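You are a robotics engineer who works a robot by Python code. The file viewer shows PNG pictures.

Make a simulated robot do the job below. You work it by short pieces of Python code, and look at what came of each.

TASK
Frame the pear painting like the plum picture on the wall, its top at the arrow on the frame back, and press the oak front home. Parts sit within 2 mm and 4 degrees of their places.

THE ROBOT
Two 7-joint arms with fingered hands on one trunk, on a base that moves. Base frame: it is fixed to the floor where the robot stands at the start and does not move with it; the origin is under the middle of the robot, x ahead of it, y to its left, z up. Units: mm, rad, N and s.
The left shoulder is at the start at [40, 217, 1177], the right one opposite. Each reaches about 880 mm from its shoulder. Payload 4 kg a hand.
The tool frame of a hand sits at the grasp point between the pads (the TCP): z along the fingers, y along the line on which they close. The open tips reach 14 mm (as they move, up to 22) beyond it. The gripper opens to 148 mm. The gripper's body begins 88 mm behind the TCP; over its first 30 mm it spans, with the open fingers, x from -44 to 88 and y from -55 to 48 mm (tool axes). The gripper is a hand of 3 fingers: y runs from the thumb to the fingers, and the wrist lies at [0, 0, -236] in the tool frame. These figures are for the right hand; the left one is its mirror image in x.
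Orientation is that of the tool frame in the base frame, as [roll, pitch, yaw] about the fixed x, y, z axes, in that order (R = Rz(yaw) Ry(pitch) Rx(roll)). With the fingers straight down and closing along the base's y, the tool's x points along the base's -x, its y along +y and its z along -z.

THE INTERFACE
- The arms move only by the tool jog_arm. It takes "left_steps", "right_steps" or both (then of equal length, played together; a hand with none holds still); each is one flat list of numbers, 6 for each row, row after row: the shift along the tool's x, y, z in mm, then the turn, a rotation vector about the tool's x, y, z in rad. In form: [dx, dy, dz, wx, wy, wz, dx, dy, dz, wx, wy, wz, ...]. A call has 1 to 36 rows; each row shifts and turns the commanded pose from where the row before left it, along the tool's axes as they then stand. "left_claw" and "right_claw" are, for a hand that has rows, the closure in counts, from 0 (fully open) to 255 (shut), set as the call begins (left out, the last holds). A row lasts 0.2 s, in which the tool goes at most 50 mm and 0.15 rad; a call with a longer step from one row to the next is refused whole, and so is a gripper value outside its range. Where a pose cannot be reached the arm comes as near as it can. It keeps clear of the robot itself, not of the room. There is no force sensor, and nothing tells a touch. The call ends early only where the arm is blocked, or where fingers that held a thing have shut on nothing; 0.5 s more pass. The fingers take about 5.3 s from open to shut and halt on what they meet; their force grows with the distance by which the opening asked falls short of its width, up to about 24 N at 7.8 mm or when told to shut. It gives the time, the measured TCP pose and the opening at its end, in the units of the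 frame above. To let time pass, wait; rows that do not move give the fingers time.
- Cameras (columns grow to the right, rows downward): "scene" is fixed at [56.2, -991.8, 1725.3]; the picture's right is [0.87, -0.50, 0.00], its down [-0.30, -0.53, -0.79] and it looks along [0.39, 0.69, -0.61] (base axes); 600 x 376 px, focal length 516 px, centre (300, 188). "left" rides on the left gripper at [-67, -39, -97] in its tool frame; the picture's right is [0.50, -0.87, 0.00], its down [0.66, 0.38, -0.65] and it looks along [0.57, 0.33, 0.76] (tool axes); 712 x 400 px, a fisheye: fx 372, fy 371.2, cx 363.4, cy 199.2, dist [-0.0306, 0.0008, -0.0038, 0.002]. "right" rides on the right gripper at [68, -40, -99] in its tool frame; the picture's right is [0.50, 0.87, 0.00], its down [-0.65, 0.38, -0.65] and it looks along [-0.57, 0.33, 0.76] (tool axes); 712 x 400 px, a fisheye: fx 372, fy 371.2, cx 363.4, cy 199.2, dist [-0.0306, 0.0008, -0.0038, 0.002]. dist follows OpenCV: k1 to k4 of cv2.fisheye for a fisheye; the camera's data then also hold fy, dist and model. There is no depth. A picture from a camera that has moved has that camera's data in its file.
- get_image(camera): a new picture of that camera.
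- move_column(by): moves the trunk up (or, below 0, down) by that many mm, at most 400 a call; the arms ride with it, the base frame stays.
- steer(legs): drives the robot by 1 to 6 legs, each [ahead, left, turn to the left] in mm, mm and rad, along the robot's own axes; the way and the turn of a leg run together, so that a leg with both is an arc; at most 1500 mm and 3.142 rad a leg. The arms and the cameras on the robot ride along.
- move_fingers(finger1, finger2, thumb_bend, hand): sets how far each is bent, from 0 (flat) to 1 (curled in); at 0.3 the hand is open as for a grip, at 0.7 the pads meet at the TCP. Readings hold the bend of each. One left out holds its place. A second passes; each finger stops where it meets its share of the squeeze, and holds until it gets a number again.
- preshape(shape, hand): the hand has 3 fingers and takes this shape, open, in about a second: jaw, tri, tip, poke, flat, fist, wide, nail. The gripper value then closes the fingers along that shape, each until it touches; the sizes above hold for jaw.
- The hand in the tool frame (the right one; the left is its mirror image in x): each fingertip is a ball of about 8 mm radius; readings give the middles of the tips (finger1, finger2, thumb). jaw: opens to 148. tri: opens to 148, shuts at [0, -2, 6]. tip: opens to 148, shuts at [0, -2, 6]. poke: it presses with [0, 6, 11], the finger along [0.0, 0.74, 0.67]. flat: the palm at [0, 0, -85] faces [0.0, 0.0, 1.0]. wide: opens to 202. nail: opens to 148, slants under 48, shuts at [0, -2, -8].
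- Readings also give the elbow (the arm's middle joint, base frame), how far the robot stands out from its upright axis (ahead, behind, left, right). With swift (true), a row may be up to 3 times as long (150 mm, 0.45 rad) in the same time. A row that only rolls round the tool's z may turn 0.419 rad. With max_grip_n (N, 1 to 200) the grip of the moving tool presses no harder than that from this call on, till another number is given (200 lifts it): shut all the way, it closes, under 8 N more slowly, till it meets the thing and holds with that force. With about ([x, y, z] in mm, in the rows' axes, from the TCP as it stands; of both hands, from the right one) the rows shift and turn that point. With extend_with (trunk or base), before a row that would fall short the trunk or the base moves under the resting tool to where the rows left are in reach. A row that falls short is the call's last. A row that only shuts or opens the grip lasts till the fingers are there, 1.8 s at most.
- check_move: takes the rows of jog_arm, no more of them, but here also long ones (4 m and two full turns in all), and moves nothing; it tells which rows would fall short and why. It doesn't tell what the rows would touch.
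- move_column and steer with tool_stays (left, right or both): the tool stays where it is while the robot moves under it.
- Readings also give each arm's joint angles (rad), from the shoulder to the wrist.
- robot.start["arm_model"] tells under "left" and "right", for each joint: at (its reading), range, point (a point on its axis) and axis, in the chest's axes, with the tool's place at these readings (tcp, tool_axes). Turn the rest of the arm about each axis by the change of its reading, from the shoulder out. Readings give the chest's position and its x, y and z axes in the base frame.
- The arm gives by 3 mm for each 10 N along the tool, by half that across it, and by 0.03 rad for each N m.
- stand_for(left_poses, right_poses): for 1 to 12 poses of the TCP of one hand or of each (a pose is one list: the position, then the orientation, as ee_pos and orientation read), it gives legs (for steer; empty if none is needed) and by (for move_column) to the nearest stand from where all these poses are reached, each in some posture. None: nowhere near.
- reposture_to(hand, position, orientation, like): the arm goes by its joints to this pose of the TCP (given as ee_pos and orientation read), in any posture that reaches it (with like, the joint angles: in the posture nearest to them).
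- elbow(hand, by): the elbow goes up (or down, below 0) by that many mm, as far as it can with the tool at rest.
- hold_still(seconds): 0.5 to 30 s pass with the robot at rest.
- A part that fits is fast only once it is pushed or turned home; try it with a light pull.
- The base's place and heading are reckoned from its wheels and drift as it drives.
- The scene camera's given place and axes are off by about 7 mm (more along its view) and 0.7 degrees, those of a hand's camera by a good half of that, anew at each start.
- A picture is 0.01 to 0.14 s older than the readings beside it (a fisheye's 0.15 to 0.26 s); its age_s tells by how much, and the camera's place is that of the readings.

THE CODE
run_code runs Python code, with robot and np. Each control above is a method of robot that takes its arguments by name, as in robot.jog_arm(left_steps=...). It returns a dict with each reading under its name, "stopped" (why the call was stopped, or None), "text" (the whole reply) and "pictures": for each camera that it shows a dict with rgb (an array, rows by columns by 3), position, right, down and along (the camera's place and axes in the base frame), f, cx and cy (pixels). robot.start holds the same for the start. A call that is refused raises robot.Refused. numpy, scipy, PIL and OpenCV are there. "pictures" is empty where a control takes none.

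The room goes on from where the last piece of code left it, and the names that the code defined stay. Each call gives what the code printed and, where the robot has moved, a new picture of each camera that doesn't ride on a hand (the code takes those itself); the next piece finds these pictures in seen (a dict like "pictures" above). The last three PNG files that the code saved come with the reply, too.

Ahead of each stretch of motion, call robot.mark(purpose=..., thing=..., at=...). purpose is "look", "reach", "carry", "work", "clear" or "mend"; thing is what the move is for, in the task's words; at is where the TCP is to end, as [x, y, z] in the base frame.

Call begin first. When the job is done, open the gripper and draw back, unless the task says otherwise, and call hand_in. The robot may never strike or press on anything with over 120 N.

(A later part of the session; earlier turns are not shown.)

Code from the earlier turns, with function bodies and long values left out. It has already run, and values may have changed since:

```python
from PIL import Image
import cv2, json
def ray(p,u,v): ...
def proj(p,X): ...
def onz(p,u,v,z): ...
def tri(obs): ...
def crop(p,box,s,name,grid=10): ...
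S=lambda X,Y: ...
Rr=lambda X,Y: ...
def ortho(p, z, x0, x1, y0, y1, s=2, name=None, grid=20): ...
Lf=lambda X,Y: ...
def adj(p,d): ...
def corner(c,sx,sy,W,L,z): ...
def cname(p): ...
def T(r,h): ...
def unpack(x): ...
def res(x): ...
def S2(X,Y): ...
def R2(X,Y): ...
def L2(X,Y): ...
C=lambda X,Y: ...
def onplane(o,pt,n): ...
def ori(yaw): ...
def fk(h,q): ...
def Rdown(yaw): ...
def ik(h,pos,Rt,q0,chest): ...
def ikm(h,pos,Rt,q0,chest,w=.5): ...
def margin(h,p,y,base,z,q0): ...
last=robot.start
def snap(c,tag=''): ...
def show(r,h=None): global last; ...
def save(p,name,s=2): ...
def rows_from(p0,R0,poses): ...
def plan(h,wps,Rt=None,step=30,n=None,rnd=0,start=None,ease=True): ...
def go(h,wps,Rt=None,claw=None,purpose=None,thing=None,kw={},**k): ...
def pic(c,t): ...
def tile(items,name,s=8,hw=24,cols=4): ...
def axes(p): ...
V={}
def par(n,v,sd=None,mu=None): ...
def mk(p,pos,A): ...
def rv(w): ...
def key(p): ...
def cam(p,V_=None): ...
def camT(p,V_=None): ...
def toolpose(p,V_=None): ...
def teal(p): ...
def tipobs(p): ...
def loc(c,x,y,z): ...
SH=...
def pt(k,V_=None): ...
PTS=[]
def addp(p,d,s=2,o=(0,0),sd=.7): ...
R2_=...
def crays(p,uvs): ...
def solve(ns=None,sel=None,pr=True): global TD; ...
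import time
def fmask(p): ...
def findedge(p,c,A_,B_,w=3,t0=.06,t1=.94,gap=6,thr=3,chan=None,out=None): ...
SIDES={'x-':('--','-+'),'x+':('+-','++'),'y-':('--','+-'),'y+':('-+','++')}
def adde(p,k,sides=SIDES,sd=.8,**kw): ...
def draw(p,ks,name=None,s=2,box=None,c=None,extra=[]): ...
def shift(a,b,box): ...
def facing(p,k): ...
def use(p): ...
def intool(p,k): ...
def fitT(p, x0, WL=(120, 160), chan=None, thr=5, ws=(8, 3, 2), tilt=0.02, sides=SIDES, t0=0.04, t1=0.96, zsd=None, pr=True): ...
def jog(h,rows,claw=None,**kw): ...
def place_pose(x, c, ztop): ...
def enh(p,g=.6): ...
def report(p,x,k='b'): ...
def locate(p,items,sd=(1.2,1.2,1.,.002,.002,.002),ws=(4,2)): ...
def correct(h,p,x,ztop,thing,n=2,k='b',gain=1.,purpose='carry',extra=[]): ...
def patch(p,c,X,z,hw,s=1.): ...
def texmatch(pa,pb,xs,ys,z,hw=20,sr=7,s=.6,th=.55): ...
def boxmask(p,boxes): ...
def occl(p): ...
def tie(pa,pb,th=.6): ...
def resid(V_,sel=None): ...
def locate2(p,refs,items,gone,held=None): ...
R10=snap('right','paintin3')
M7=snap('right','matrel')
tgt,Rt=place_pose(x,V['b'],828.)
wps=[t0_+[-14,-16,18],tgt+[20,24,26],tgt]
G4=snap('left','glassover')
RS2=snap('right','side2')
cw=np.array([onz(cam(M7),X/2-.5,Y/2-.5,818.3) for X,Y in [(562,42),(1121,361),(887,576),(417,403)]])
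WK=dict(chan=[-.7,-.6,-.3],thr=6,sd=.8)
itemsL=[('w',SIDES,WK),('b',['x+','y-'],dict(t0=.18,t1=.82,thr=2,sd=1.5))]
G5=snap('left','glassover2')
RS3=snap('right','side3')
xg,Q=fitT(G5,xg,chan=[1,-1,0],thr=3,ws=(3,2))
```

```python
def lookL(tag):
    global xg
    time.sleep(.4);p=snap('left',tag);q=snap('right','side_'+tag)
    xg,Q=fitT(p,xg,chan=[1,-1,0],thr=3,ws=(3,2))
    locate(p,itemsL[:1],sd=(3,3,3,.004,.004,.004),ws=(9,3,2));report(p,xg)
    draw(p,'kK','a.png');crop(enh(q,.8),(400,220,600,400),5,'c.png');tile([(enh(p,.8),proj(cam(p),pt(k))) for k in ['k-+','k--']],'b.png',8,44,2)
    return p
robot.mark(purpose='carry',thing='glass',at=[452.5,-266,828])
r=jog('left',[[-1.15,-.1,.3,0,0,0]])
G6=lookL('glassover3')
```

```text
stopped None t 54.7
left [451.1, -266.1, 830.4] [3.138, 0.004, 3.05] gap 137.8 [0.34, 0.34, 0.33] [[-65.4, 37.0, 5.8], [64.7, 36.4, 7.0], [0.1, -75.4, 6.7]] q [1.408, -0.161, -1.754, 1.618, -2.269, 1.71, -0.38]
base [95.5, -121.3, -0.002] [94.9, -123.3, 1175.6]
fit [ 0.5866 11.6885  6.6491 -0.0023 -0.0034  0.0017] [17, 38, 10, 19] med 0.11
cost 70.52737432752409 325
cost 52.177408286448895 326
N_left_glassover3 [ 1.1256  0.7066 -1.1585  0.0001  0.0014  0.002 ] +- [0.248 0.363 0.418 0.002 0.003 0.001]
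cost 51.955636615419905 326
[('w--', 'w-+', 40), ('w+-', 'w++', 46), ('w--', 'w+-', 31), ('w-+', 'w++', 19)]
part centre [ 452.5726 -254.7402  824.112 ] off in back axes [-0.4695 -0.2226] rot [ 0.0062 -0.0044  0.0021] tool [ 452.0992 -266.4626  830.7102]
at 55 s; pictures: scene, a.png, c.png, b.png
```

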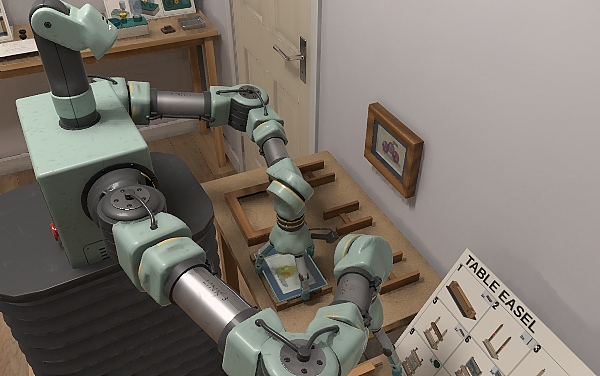

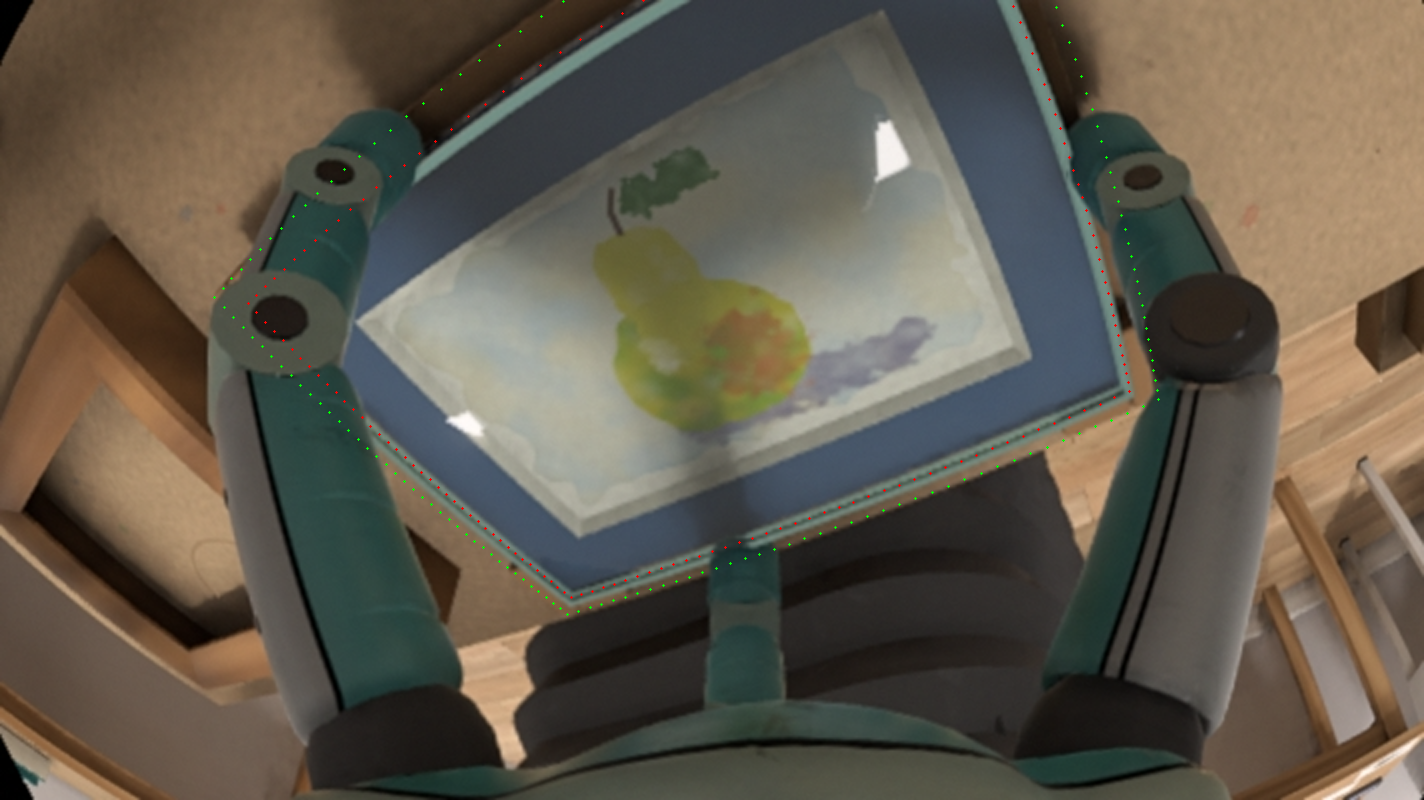

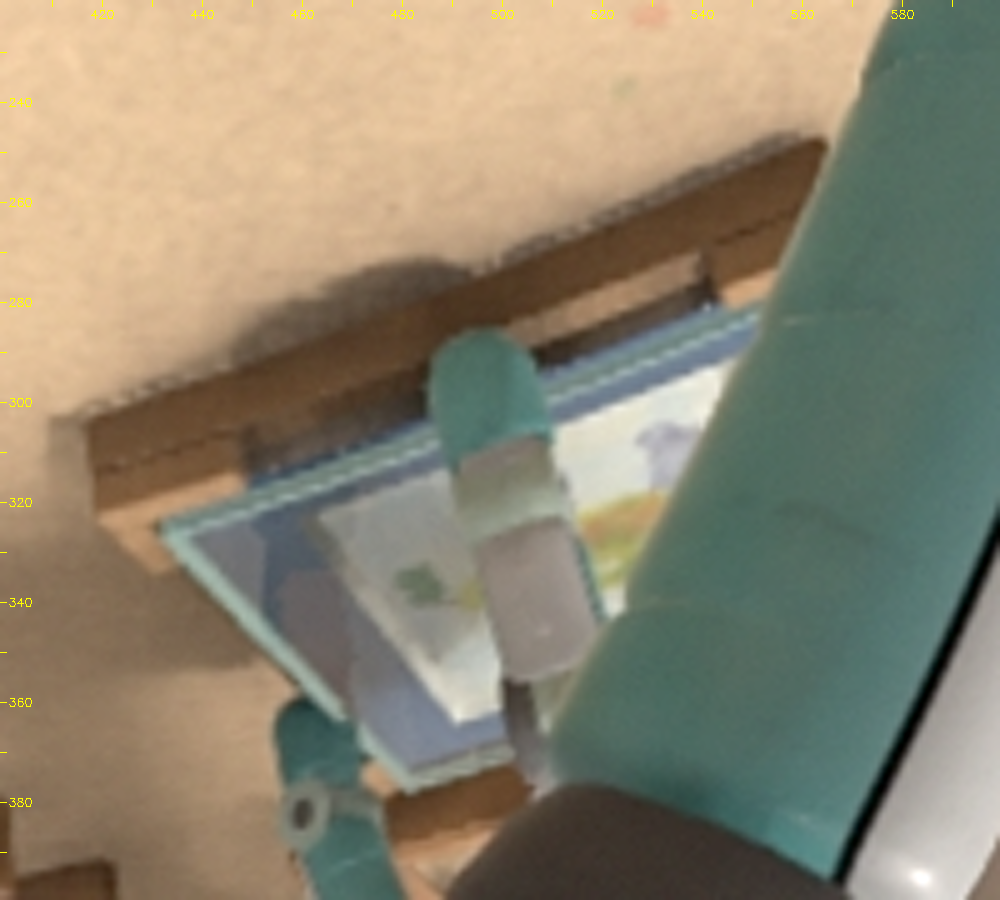

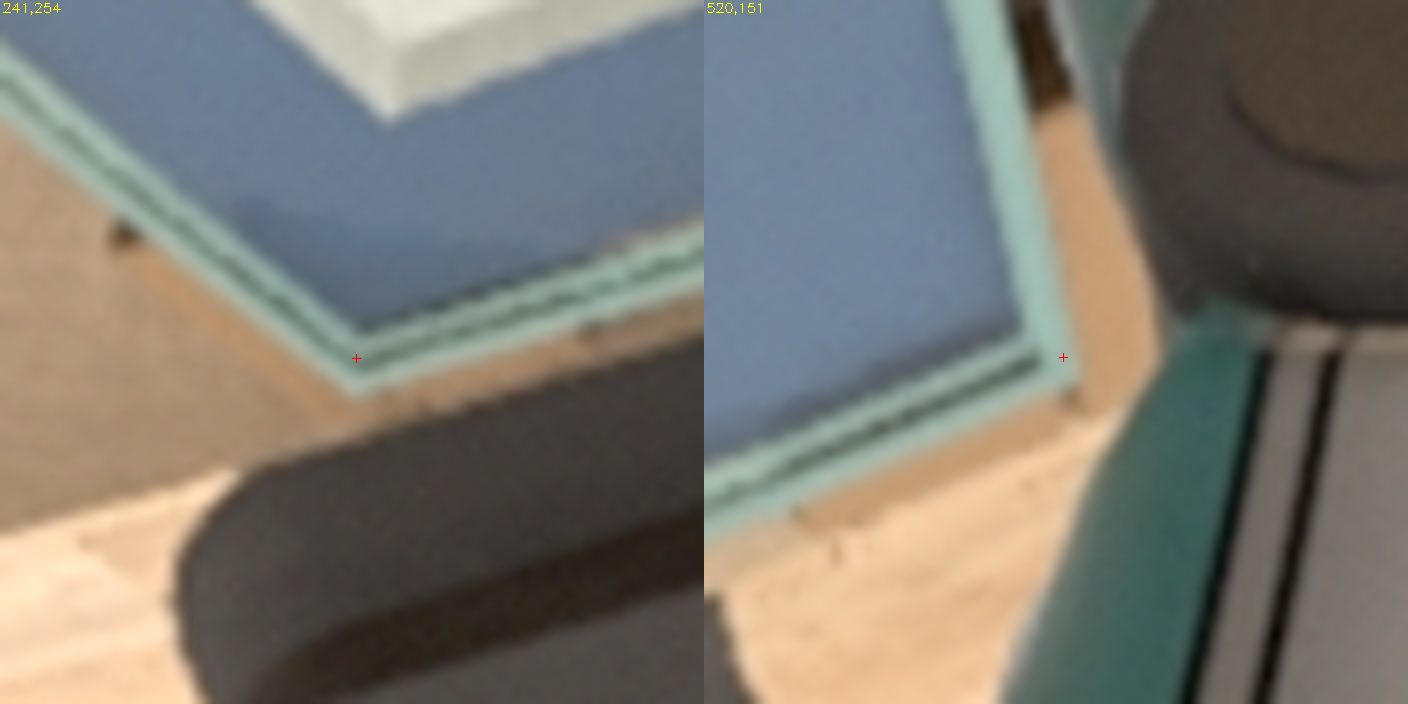

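```python
r=jog('left',[[-.4,.4,1.1,0,0,0],[0,0,1,0,0,0],[0,0,1,0,0,0]])
G7=lookL('glassin')
```

```text
stopped None t 55.5
left [452.6, -267.8, 829.2] [3.141, 0.004, 3.05] gap 137.7 [0.34, 0.34, 0.33] [[-65.4, 37.0, 5.8], [64.7, 36.4, 7.0], [0.1, -75.4, 6.7]] q [1.405, -0.159, -1.756, 1.614, -2.271, 1.705, -0.38]
base [95.5, -121.3, -0.002] [94.8, -123.1, 1175.7]
fit [ 0.6749 11.8242  6.5136  0.003   0.0009  0.0016] [18, 36, 10, 19] med 0.11
cost 120.118594319469 332
cost 50.01584102909532 332
N_left_glassin [2.1366 0.1883 0.9874 0.0022 0.0011 0.0039] +- [0.238 0.368 0.417 0.002 0.002 0.001]
cost 49.809117965102914 332
[('w--', 'w-+', 40), ('w+-', 'w++', 46), ('w--', 'w+-', 31), ('w-+', 'w++', 19)]
part centre [ 453.0427 -254.9727  823.1334] off in back axes [ 0.0203 -0.41  ] rot [-0.0007 -0.0003  0.0046] tool [ 452.6696 -266.8251  829.6201]
at 56 s; pictures: scene, a.png, c.png, b.png
```

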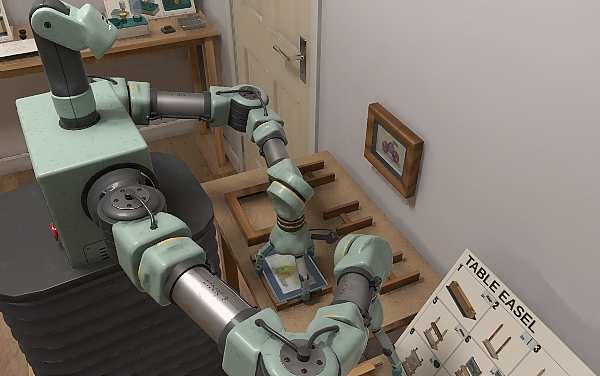

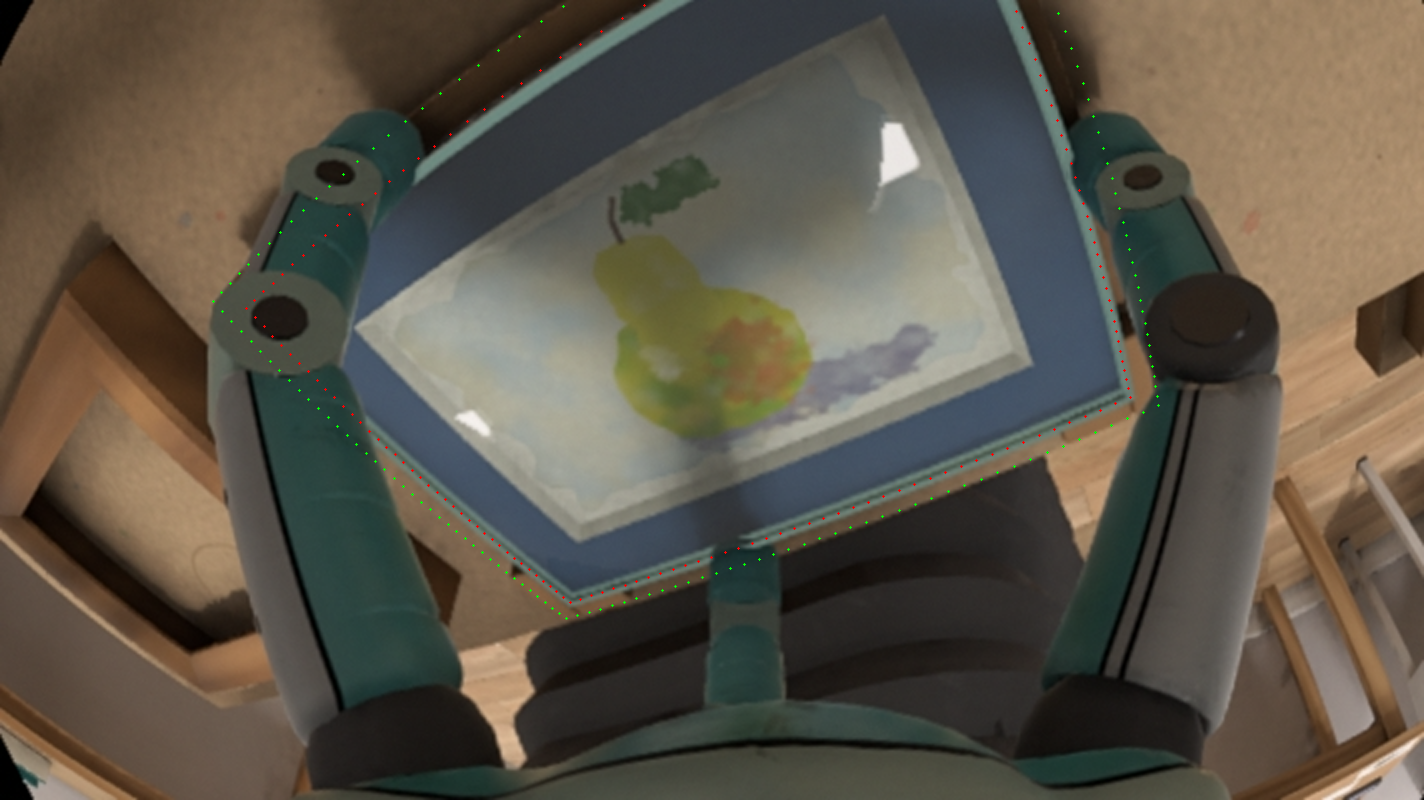

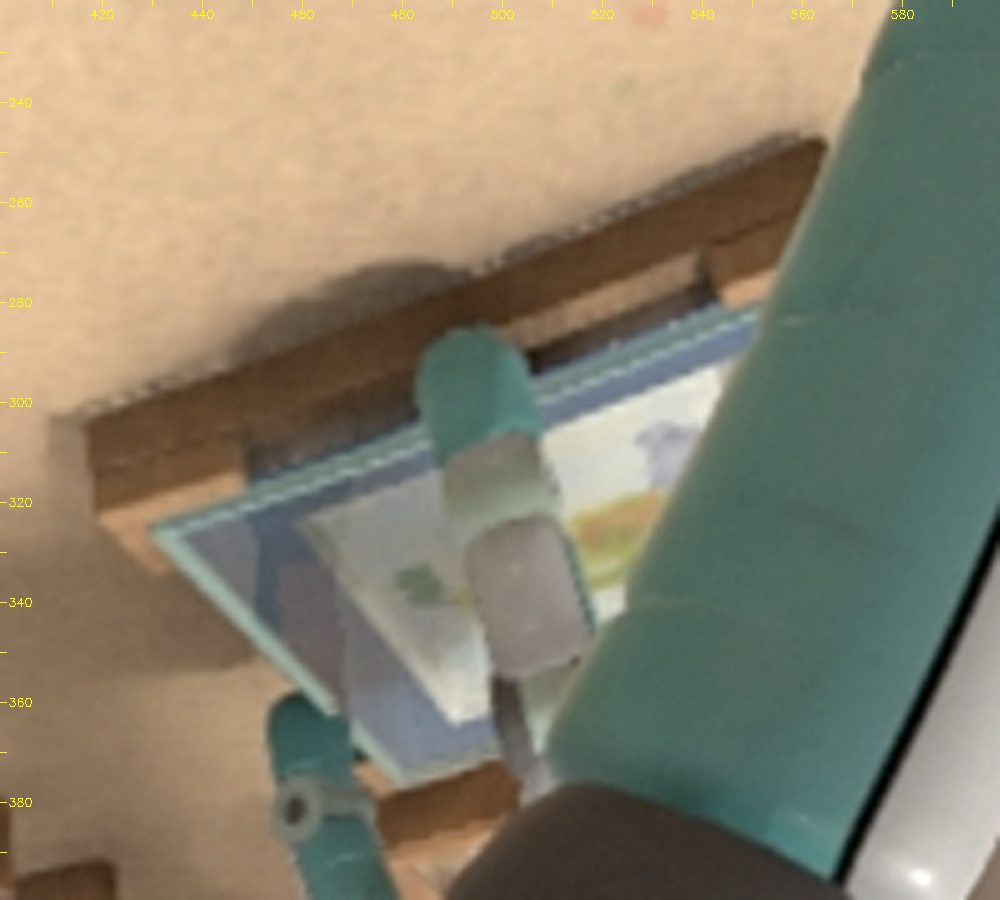

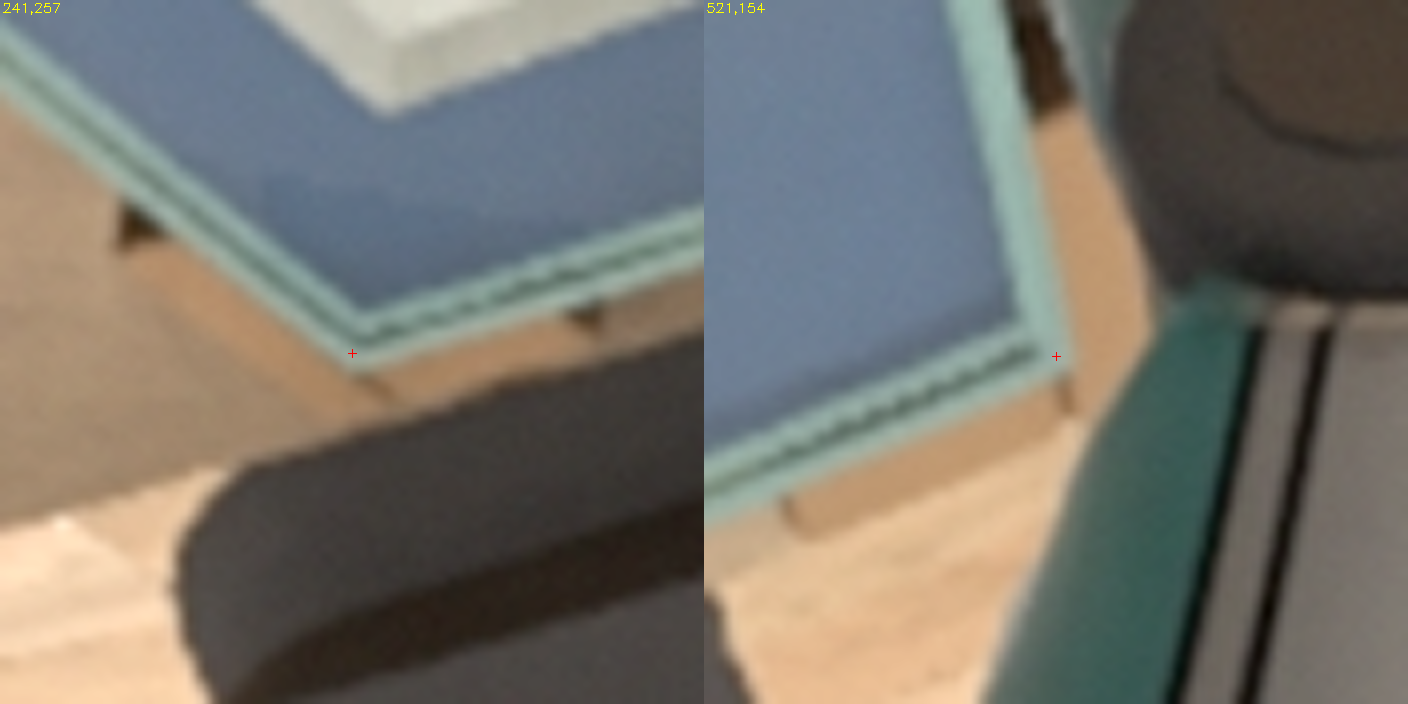

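```python
RS4=pic('right','side_glassin');RS3b=pic('right','side_glassover3')
tile([(enh(p,.8),(436,324)) for p in (RS2,RS3,RS3b,RS4)]+[(enh(p,.8),(540,287)) for p in (RS2,RS3,RS3b,RS4)]+[(enh(p,.8),(482,370)) for p in (RS2,RS3,RS3b,RS4)],'a.png',10,20,4)
for p in (RS2,RS3,RS3b):print(shift(p,RS4,(440,170,560,240)),shift(p,RS4,(412,298,432,322)))
G7b=snap('left','glassin2');x,Q=fitT(G7b,xg,chan=[1,-1,0],thr=3,ws=(3,2));locate(G7b,itemsL[:1],sd=(3,3,3,.004,.004,.004),ws=(9,3,2));report(G7b,x)
# gaps at the brackets from the picture with only the mat in
o1=ortho(enh(M7,.8),820.66,485,525,-360,-315,14,grid=0) if False else None
def ortho_b(p,z,cx,cy,hw=16,s=16):
    g=np.arange(-hw*s,hw*s)/s;Yl,Xl=np.meshgrid(cy-g,cx-g);a=V['b'][2]
    X=V['b'][0]+np.cos(a)*Xl-np.sin(a)*Yl;Y=V['b'][1]+np.sin(a)*Xl+np.cos(a)*Yl
    uv=proj(cam(p),np.stack([X,Y,np.full_like(X,z)],-1)).astype(np.float32)
    c=cv2.remap(enh(p,.8)['rgb'],uv[...,0],uv[...,1],cv2.INTER_CUBIC)
    c[hw*s,::6]=(255,0,0);c[::6,hw*s]=(255,0,0)
    for k in range(-hw,hw):c[(hw+k)*s,hw*s-2:hw*s+3]=(255,255,0);c[hw*s-2:hw*s+3,(hw+k)*s]=(255,255,0)
    return c
Image.fromarray(np.vstack([np.hstack([ortho_b(M7,820.66,60,80),ortho_b(M7,820.66,60,-80),ortho_b(R10,820.66,60,-80)]),np.hstack([ortho_b(G4,820.66,-60,80),ortho_b(G4,820.66,-60,-80),ortho_b(R2_,820.66,-60,80)])])).save('b.png')
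```

```text
[-0.0788  0.1487] [-0.0156  0.0426]
[-0.0637 -0.0242] [0.0914 0.1599]
[-0.0988  0.1989] [0.2426 0.119 ]
fit [ 0.6636 11.798   6.5048  0.0031  0.0009  0.0018] [18, 36, 10, 19] med 0.12
cost 120.75860194400155 338
cost 50.776367148462214 338
N_left_glassin2 [2.1457 0.1467 0.9587 0.0024 0.0012 0.0038] +- [0.238 0.369 0.419 0.002 0.002 0.001]
cost 50.91758595059365 338
[('w--', 'w-+', 40), ('w+-', 'w++', 46), ('w--', 'w+-', 31), ('w-+', 'w++', 19)]
part centre [ 453.0529 -255.0063  823.1358] off in back axes [ 0.0336 -0.4425] rot [-0.0005 -0.0002  0.0043] tool [ 452.6701 -266.8329  829.6111]
at 56 s; pictures: a.png, b.png
```

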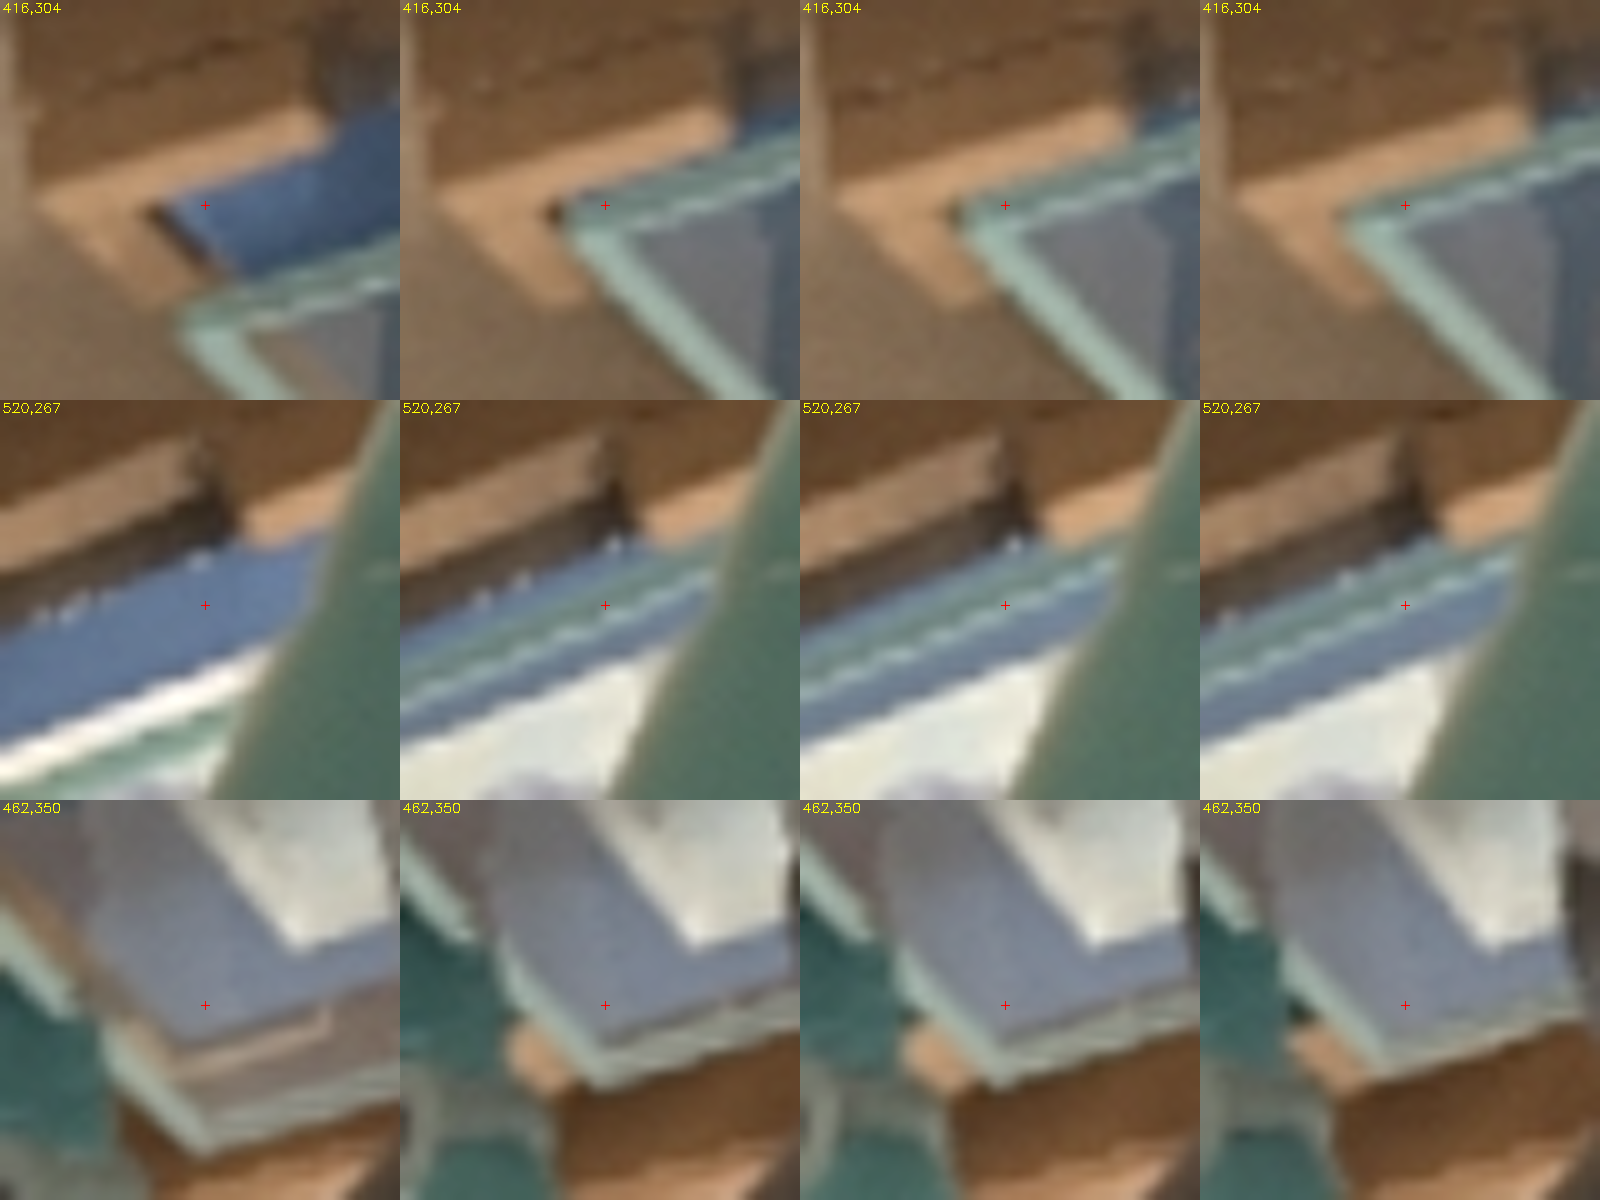

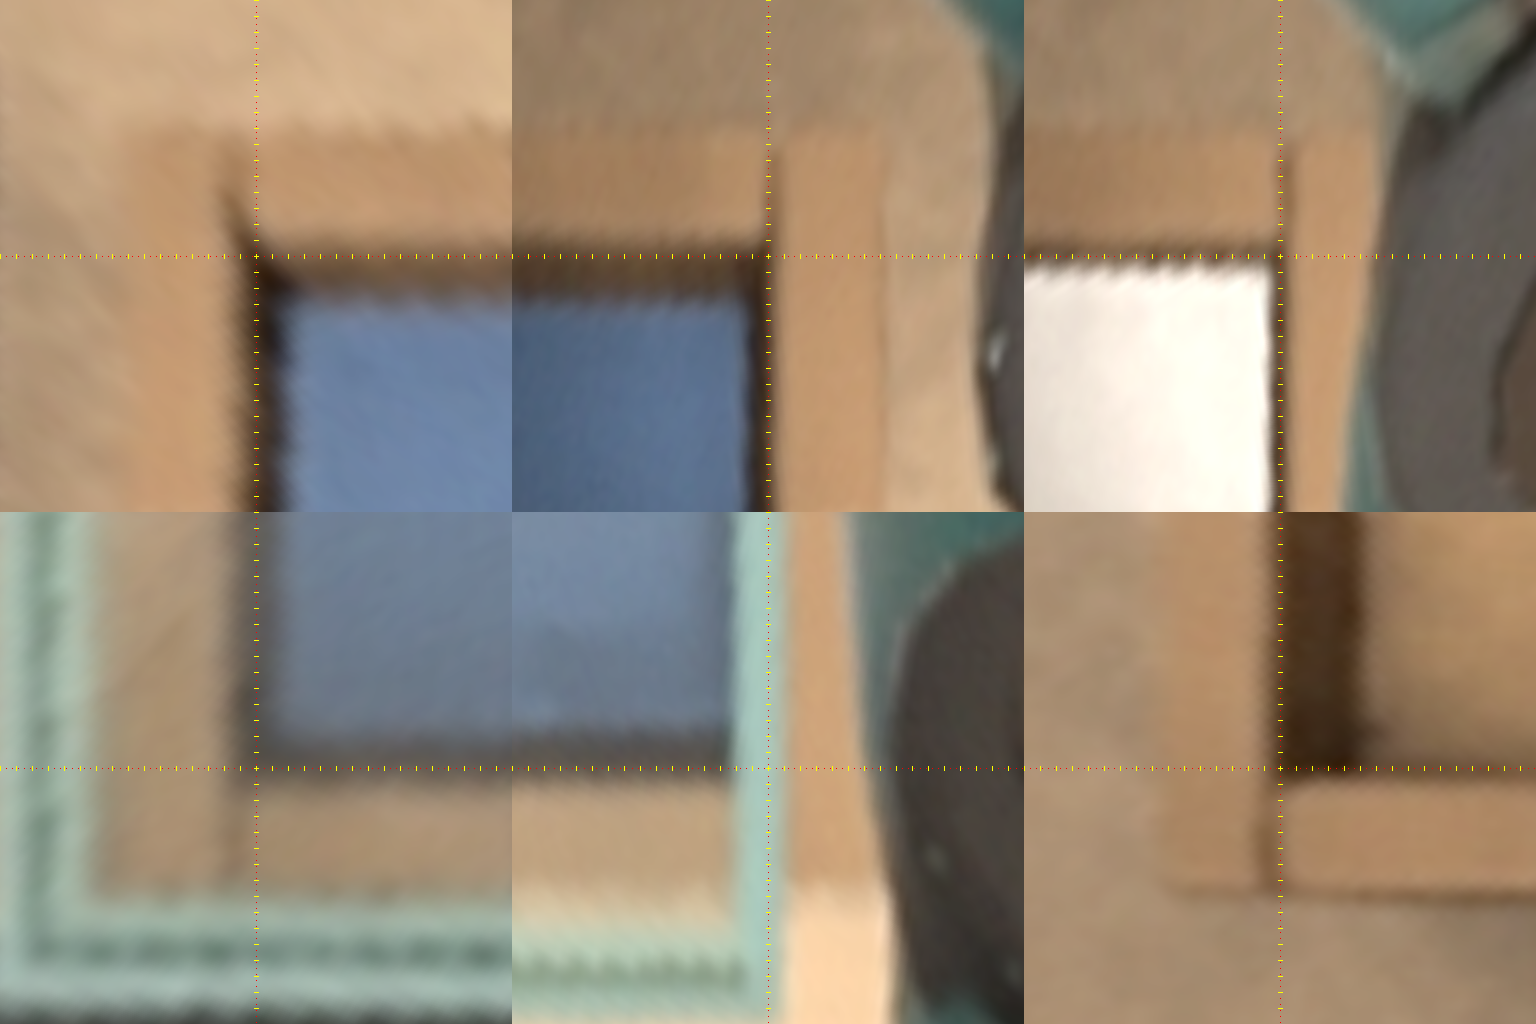

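```python
par('B',np.r_[loc(V['b'],0,.6,0)[:2],V['b'][2]])
robot.mark(purpose='carry',thing='glass',at=[452.6,-265.7,828])
r=jog('left',[[.2,1.2,0,0,0,.002]])
G8=lookL('glassin3')
```

```text
stopped None t 55.8
left [452.6, -267.7, 829.0] [3.141, 0.003, 3.047] gap 137.7 [0.34, 0.34, 0.33] [[-65.4, 37.0, 5.8], [64.7, 36.4, 7.0], [0.1, -75.4, 6.7]] q [1.403, -0.157, -1.756, 1.616, -2.271, 1.703, -0.38]
base [95.5, -121.3, -0.002] [94.7, -123.1, 1175.7]
fit [ 0.6139 11.8432  6.5408  0.006   0.0062  0.0039] [17, 36, 10, 19] med 0.1
cost 147.85474165127354 344
cost 51.86221534289538 345
N_left_glassin3 [1.9116 0.2256 0.45   0.0012 0.0001 0.0041] +- [0.233 0.36  0.406 0.002 0.002 0.001]
cost 51.747390526068344 345
[('w--', 'w-+', 40), ('w+-', 'w++', 46), ('w--', 'w+-', 31), ('w-+', 'w++', 20)]
part centre [ 452.9949 -254.9449  822.185 ] off in back axes [-0.0299 -0.3868] rot [-0.0054  0.0044  0.0021] tool [ 452.5511 -266.7966  828.7241]
at 56 s; pictures: scene, a.png, c.png, b.png
```

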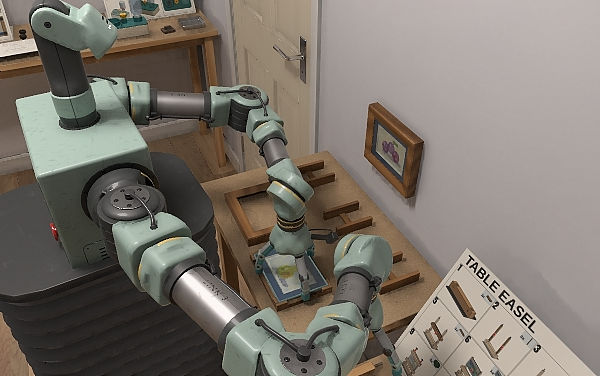

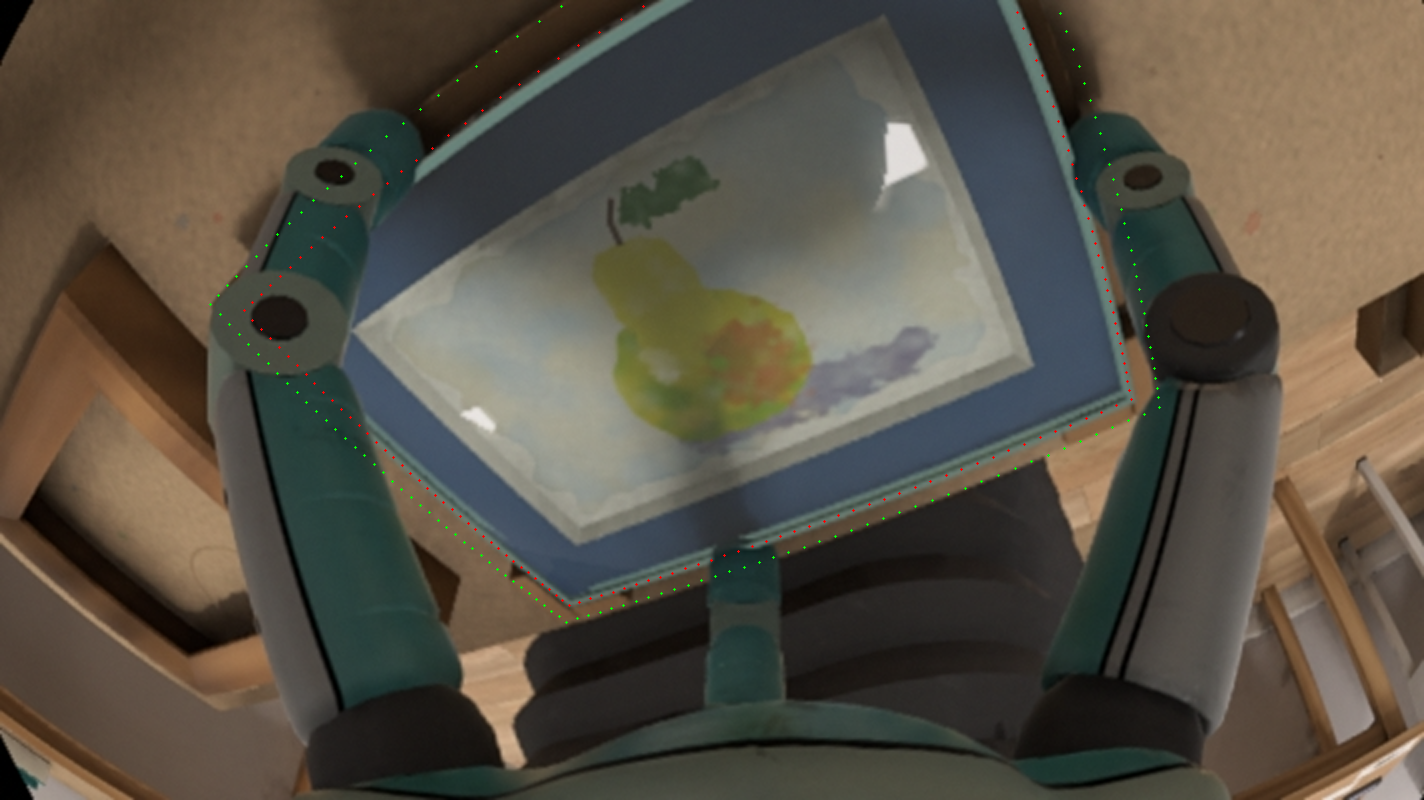

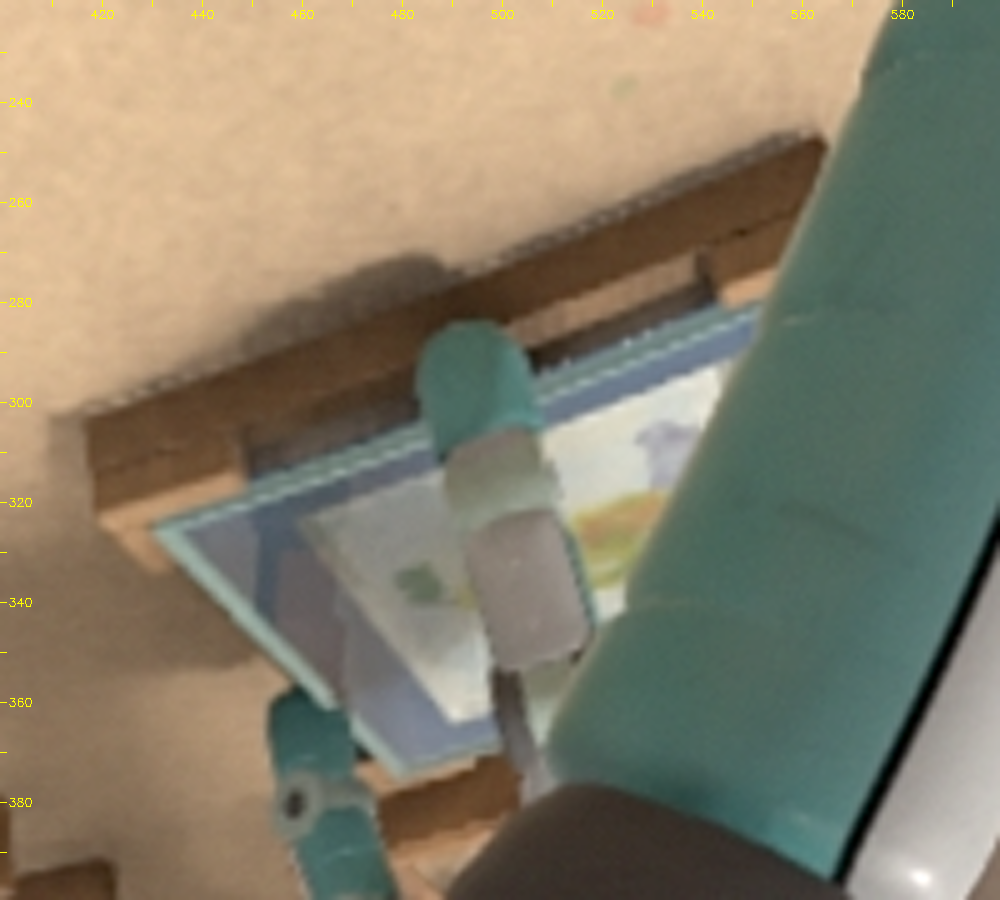

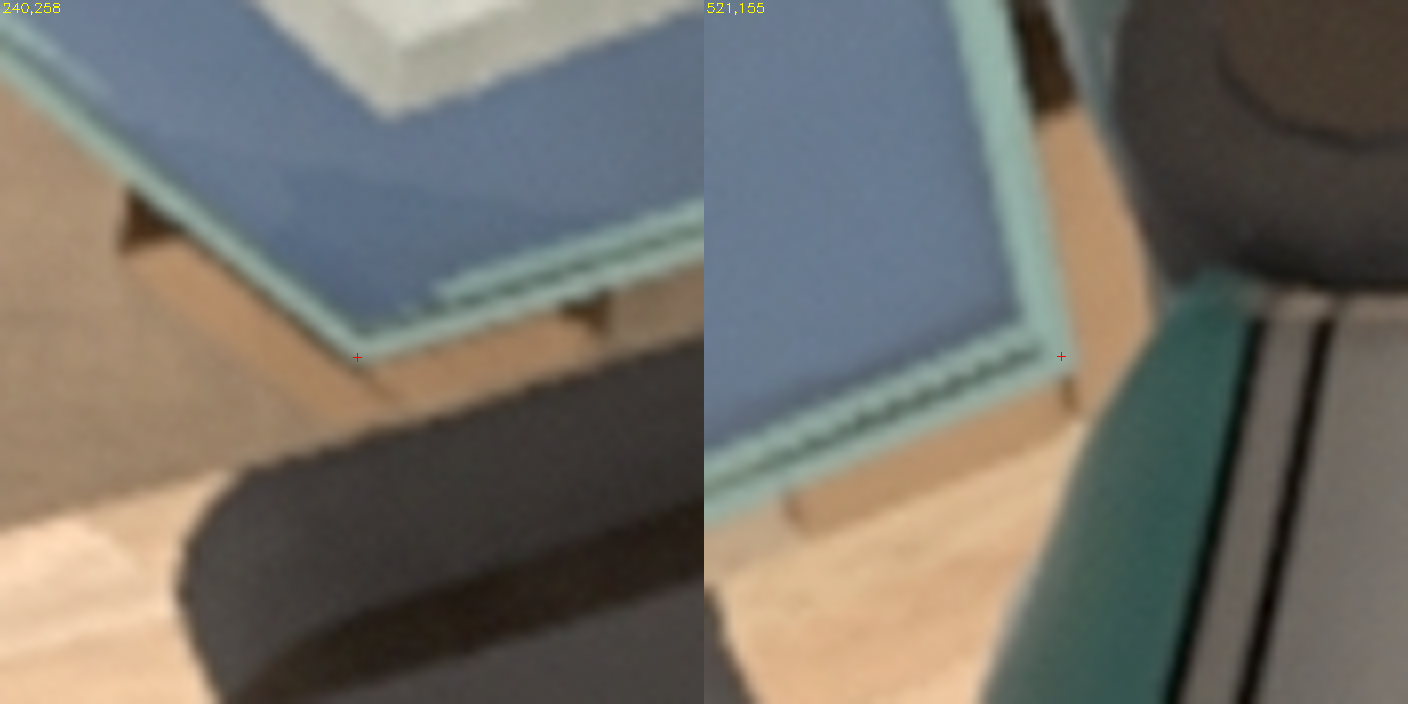

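```python
r=jog('left',[[0,1.2,-.6,0,0,0]])
G9=lookL('glassin4')
```

```text
stopped None t 56.4
left [450.7, -264.7, 828.2] [3.139, 0.003, 3.047] gap 136.7 [0.34, 0.34, 0.33] [[-65.4, 37.0, 5.8], [64.7, 36.4, 7.0], [0.1, -75.4, 6.7]] q [1.405, -0.154, -1.758, 1.62, -2.271, 1.705, -0.38]
base [95.5, -121.4, -0.002] [94.6, -123.5, 1175.6]
fit [ 0.7399 11.3754  6.6386 -0.0021  0.0004  0.001 ] [17, 38, 10, 19] med 0.11
cost 138.62321275645346 352
cost 52.66866498365289 352
N_left_glassin4 [ 1.6657 -0.1931  0.6916  0.0009  0.0018  0.0034] +- [0.232 0.359 0.405 0.002 0.002 0.001]
cost 52.656833521429135 352
[('w--', 'w-+', 41), ('w+-', 'w++', 46), ('w--', 'w+-', 31), ('w-+', 'w++', 20)]
part centre [ 453.0191 -254.664   821.7381] off in back axes [-0.0321 -0.1048] rot [ 0.0035 -0.0016  0.0031] tool [ 452.7228 -266.0684  828.3614]
at 56 s; pictures: scene, a.png, c.png, b.png
```

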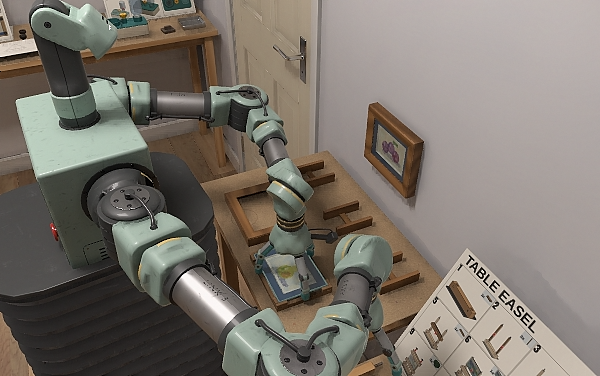

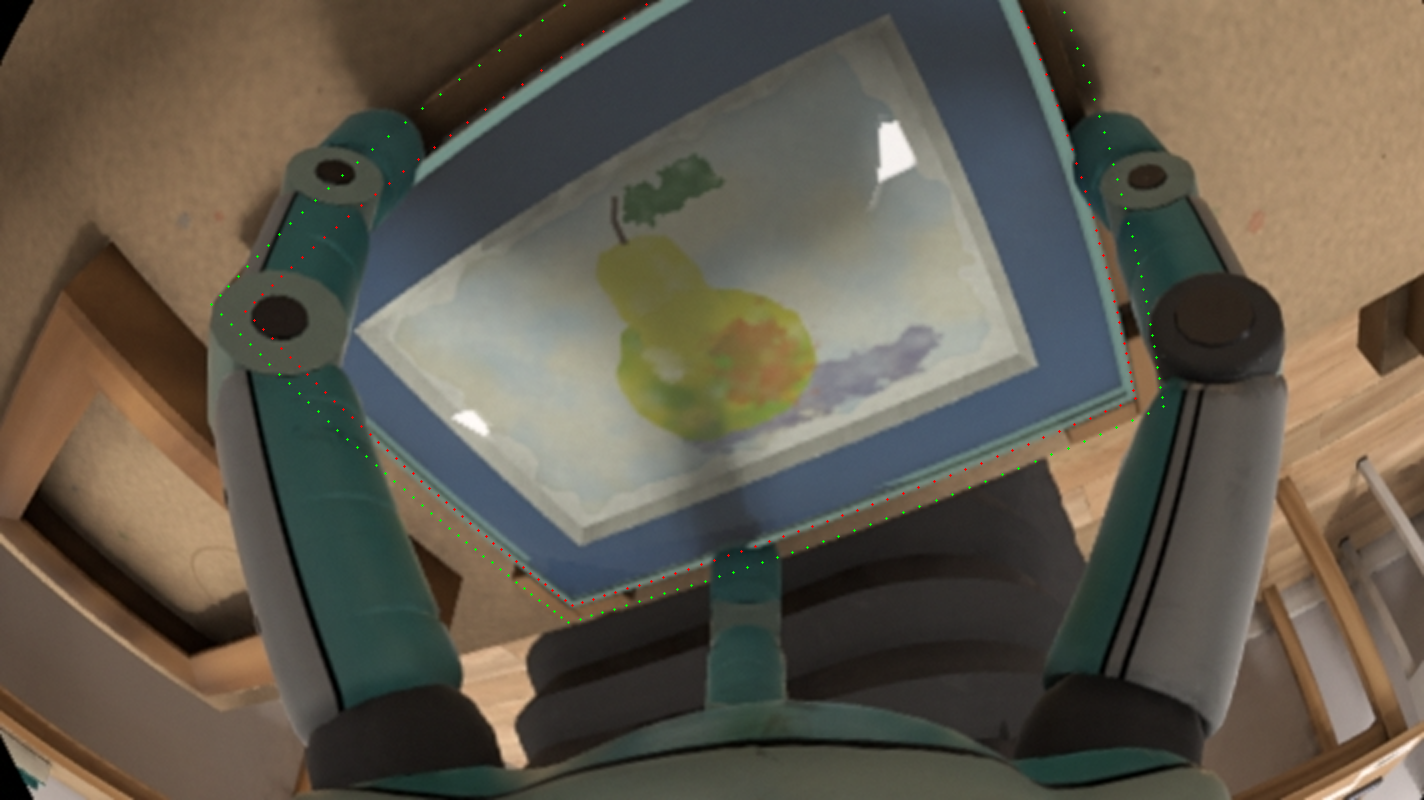

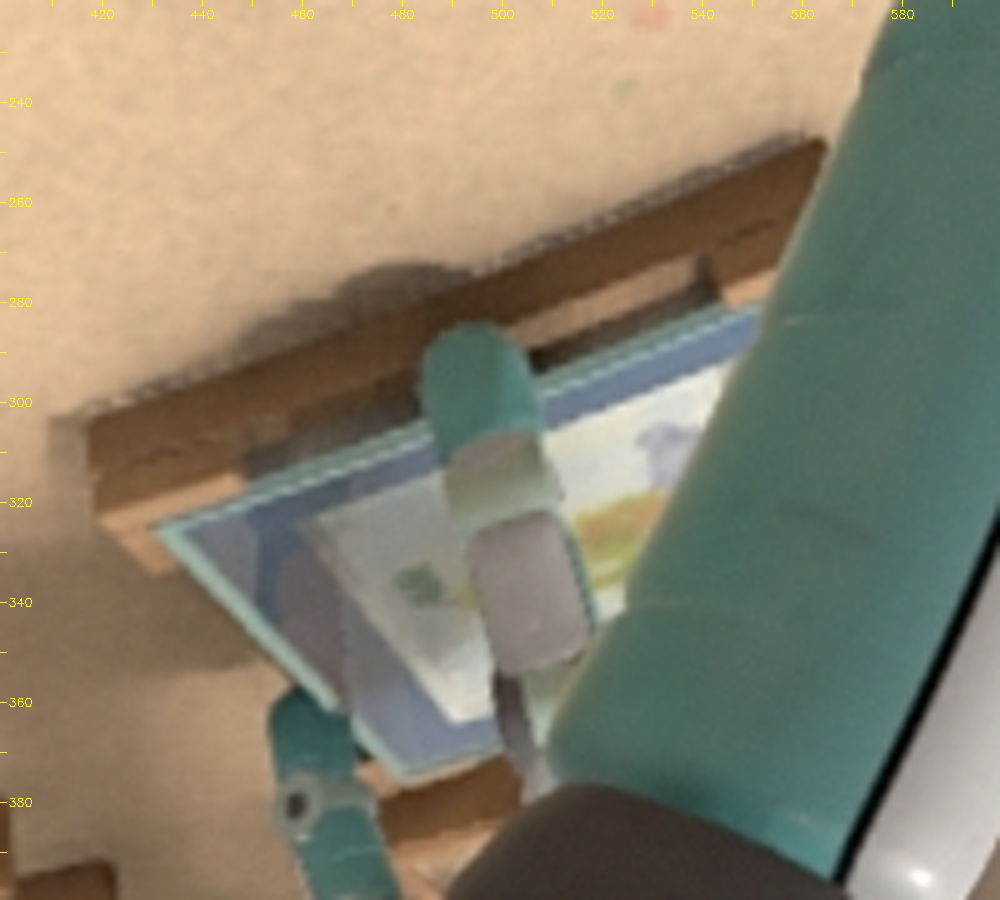

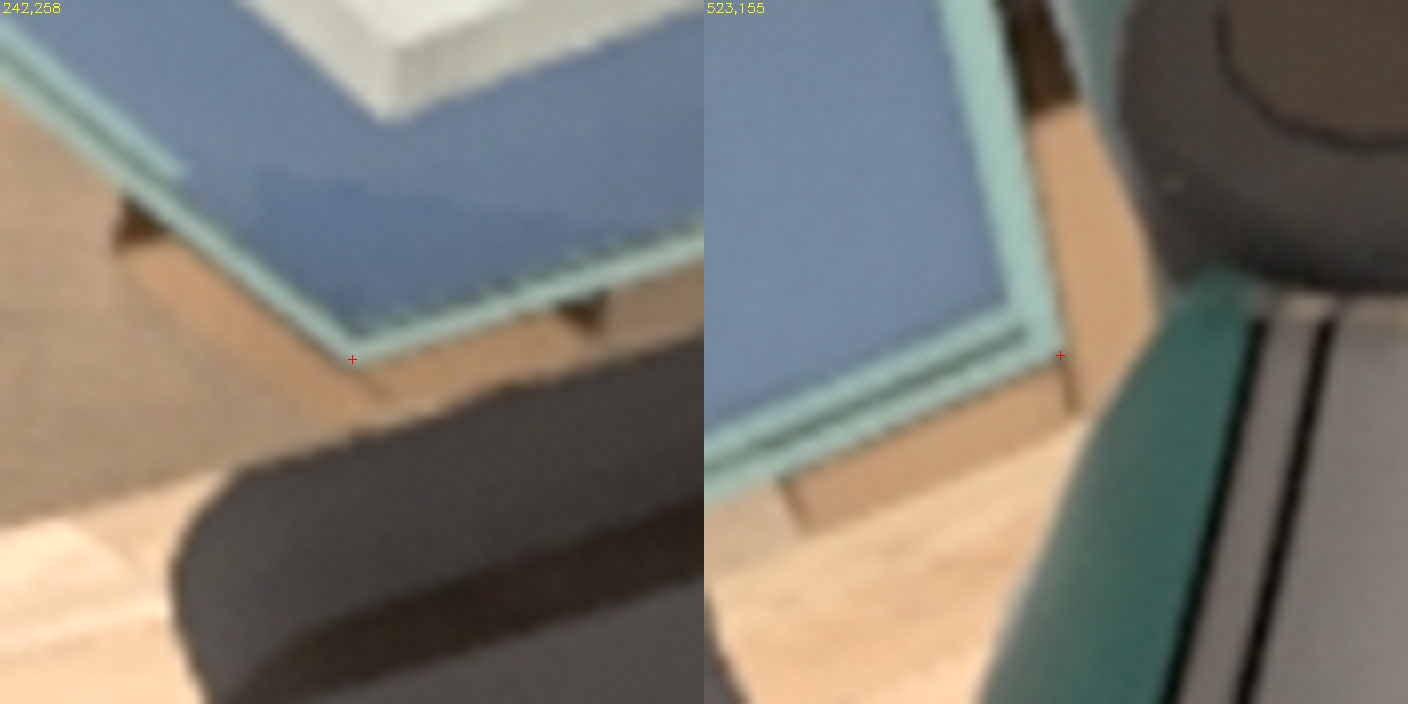

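```python
robot.mark(purpose='clear',thing='glass',at=[452,-265,828.5])
r=jog('left',[[0]*6],claw=0)
G10=lookL('glassrel')
print(last['left_fingertips'])
```

```text
stopped None t 57.8
left [453.8, -264.0, 826.6] [3.139, 0.004, 3.049] gap 201.7 [0.04, 0.05, 0.0] [[-94.6, 55.4, -11.8], [95.5, 55.2, -12.4], [0.2, -108.5, -13.5]] q [1.405, -0.154, -1.759, 1.62, -2.272, 1.703, -0.379]
base [95.5, -121.3, -0.002] [94.8, -123.3, 1175.6]
fit [ 1.1127 11.0872  6.453   0.0013  0.0054  0.0044] [41, 50, 38, 35] med 0.12
cost 80.6322951260967 371
cost 53.3469976832526 369
N_left_glassrel [1.4323 0.332  0.5674 0.0008 0.0006 0.0018] +- [0.205 0.346 0.342 0.002 0.002 0.001]
cost 53.225023761085474 370
[('w--', 'w-+', 41), ('w+-', 'w++', 52), ('w--', 'w+-', 31), ('w-+', 'w++', 26)]
part centre [ 453.0244 -253.8248  821.3674] off in back axes [-0.1057  0.7312] rot [0.0028 0.0029 0.0008] tool [ 453.1327 -264.99    827.7808]
[[-94.6, 55.4, -11.8], [95.5, 55.2, -12.4], [0.2, -108.5, -13.5]]
at 58 s; pictures: scene, a.png, c.png, b.png
```

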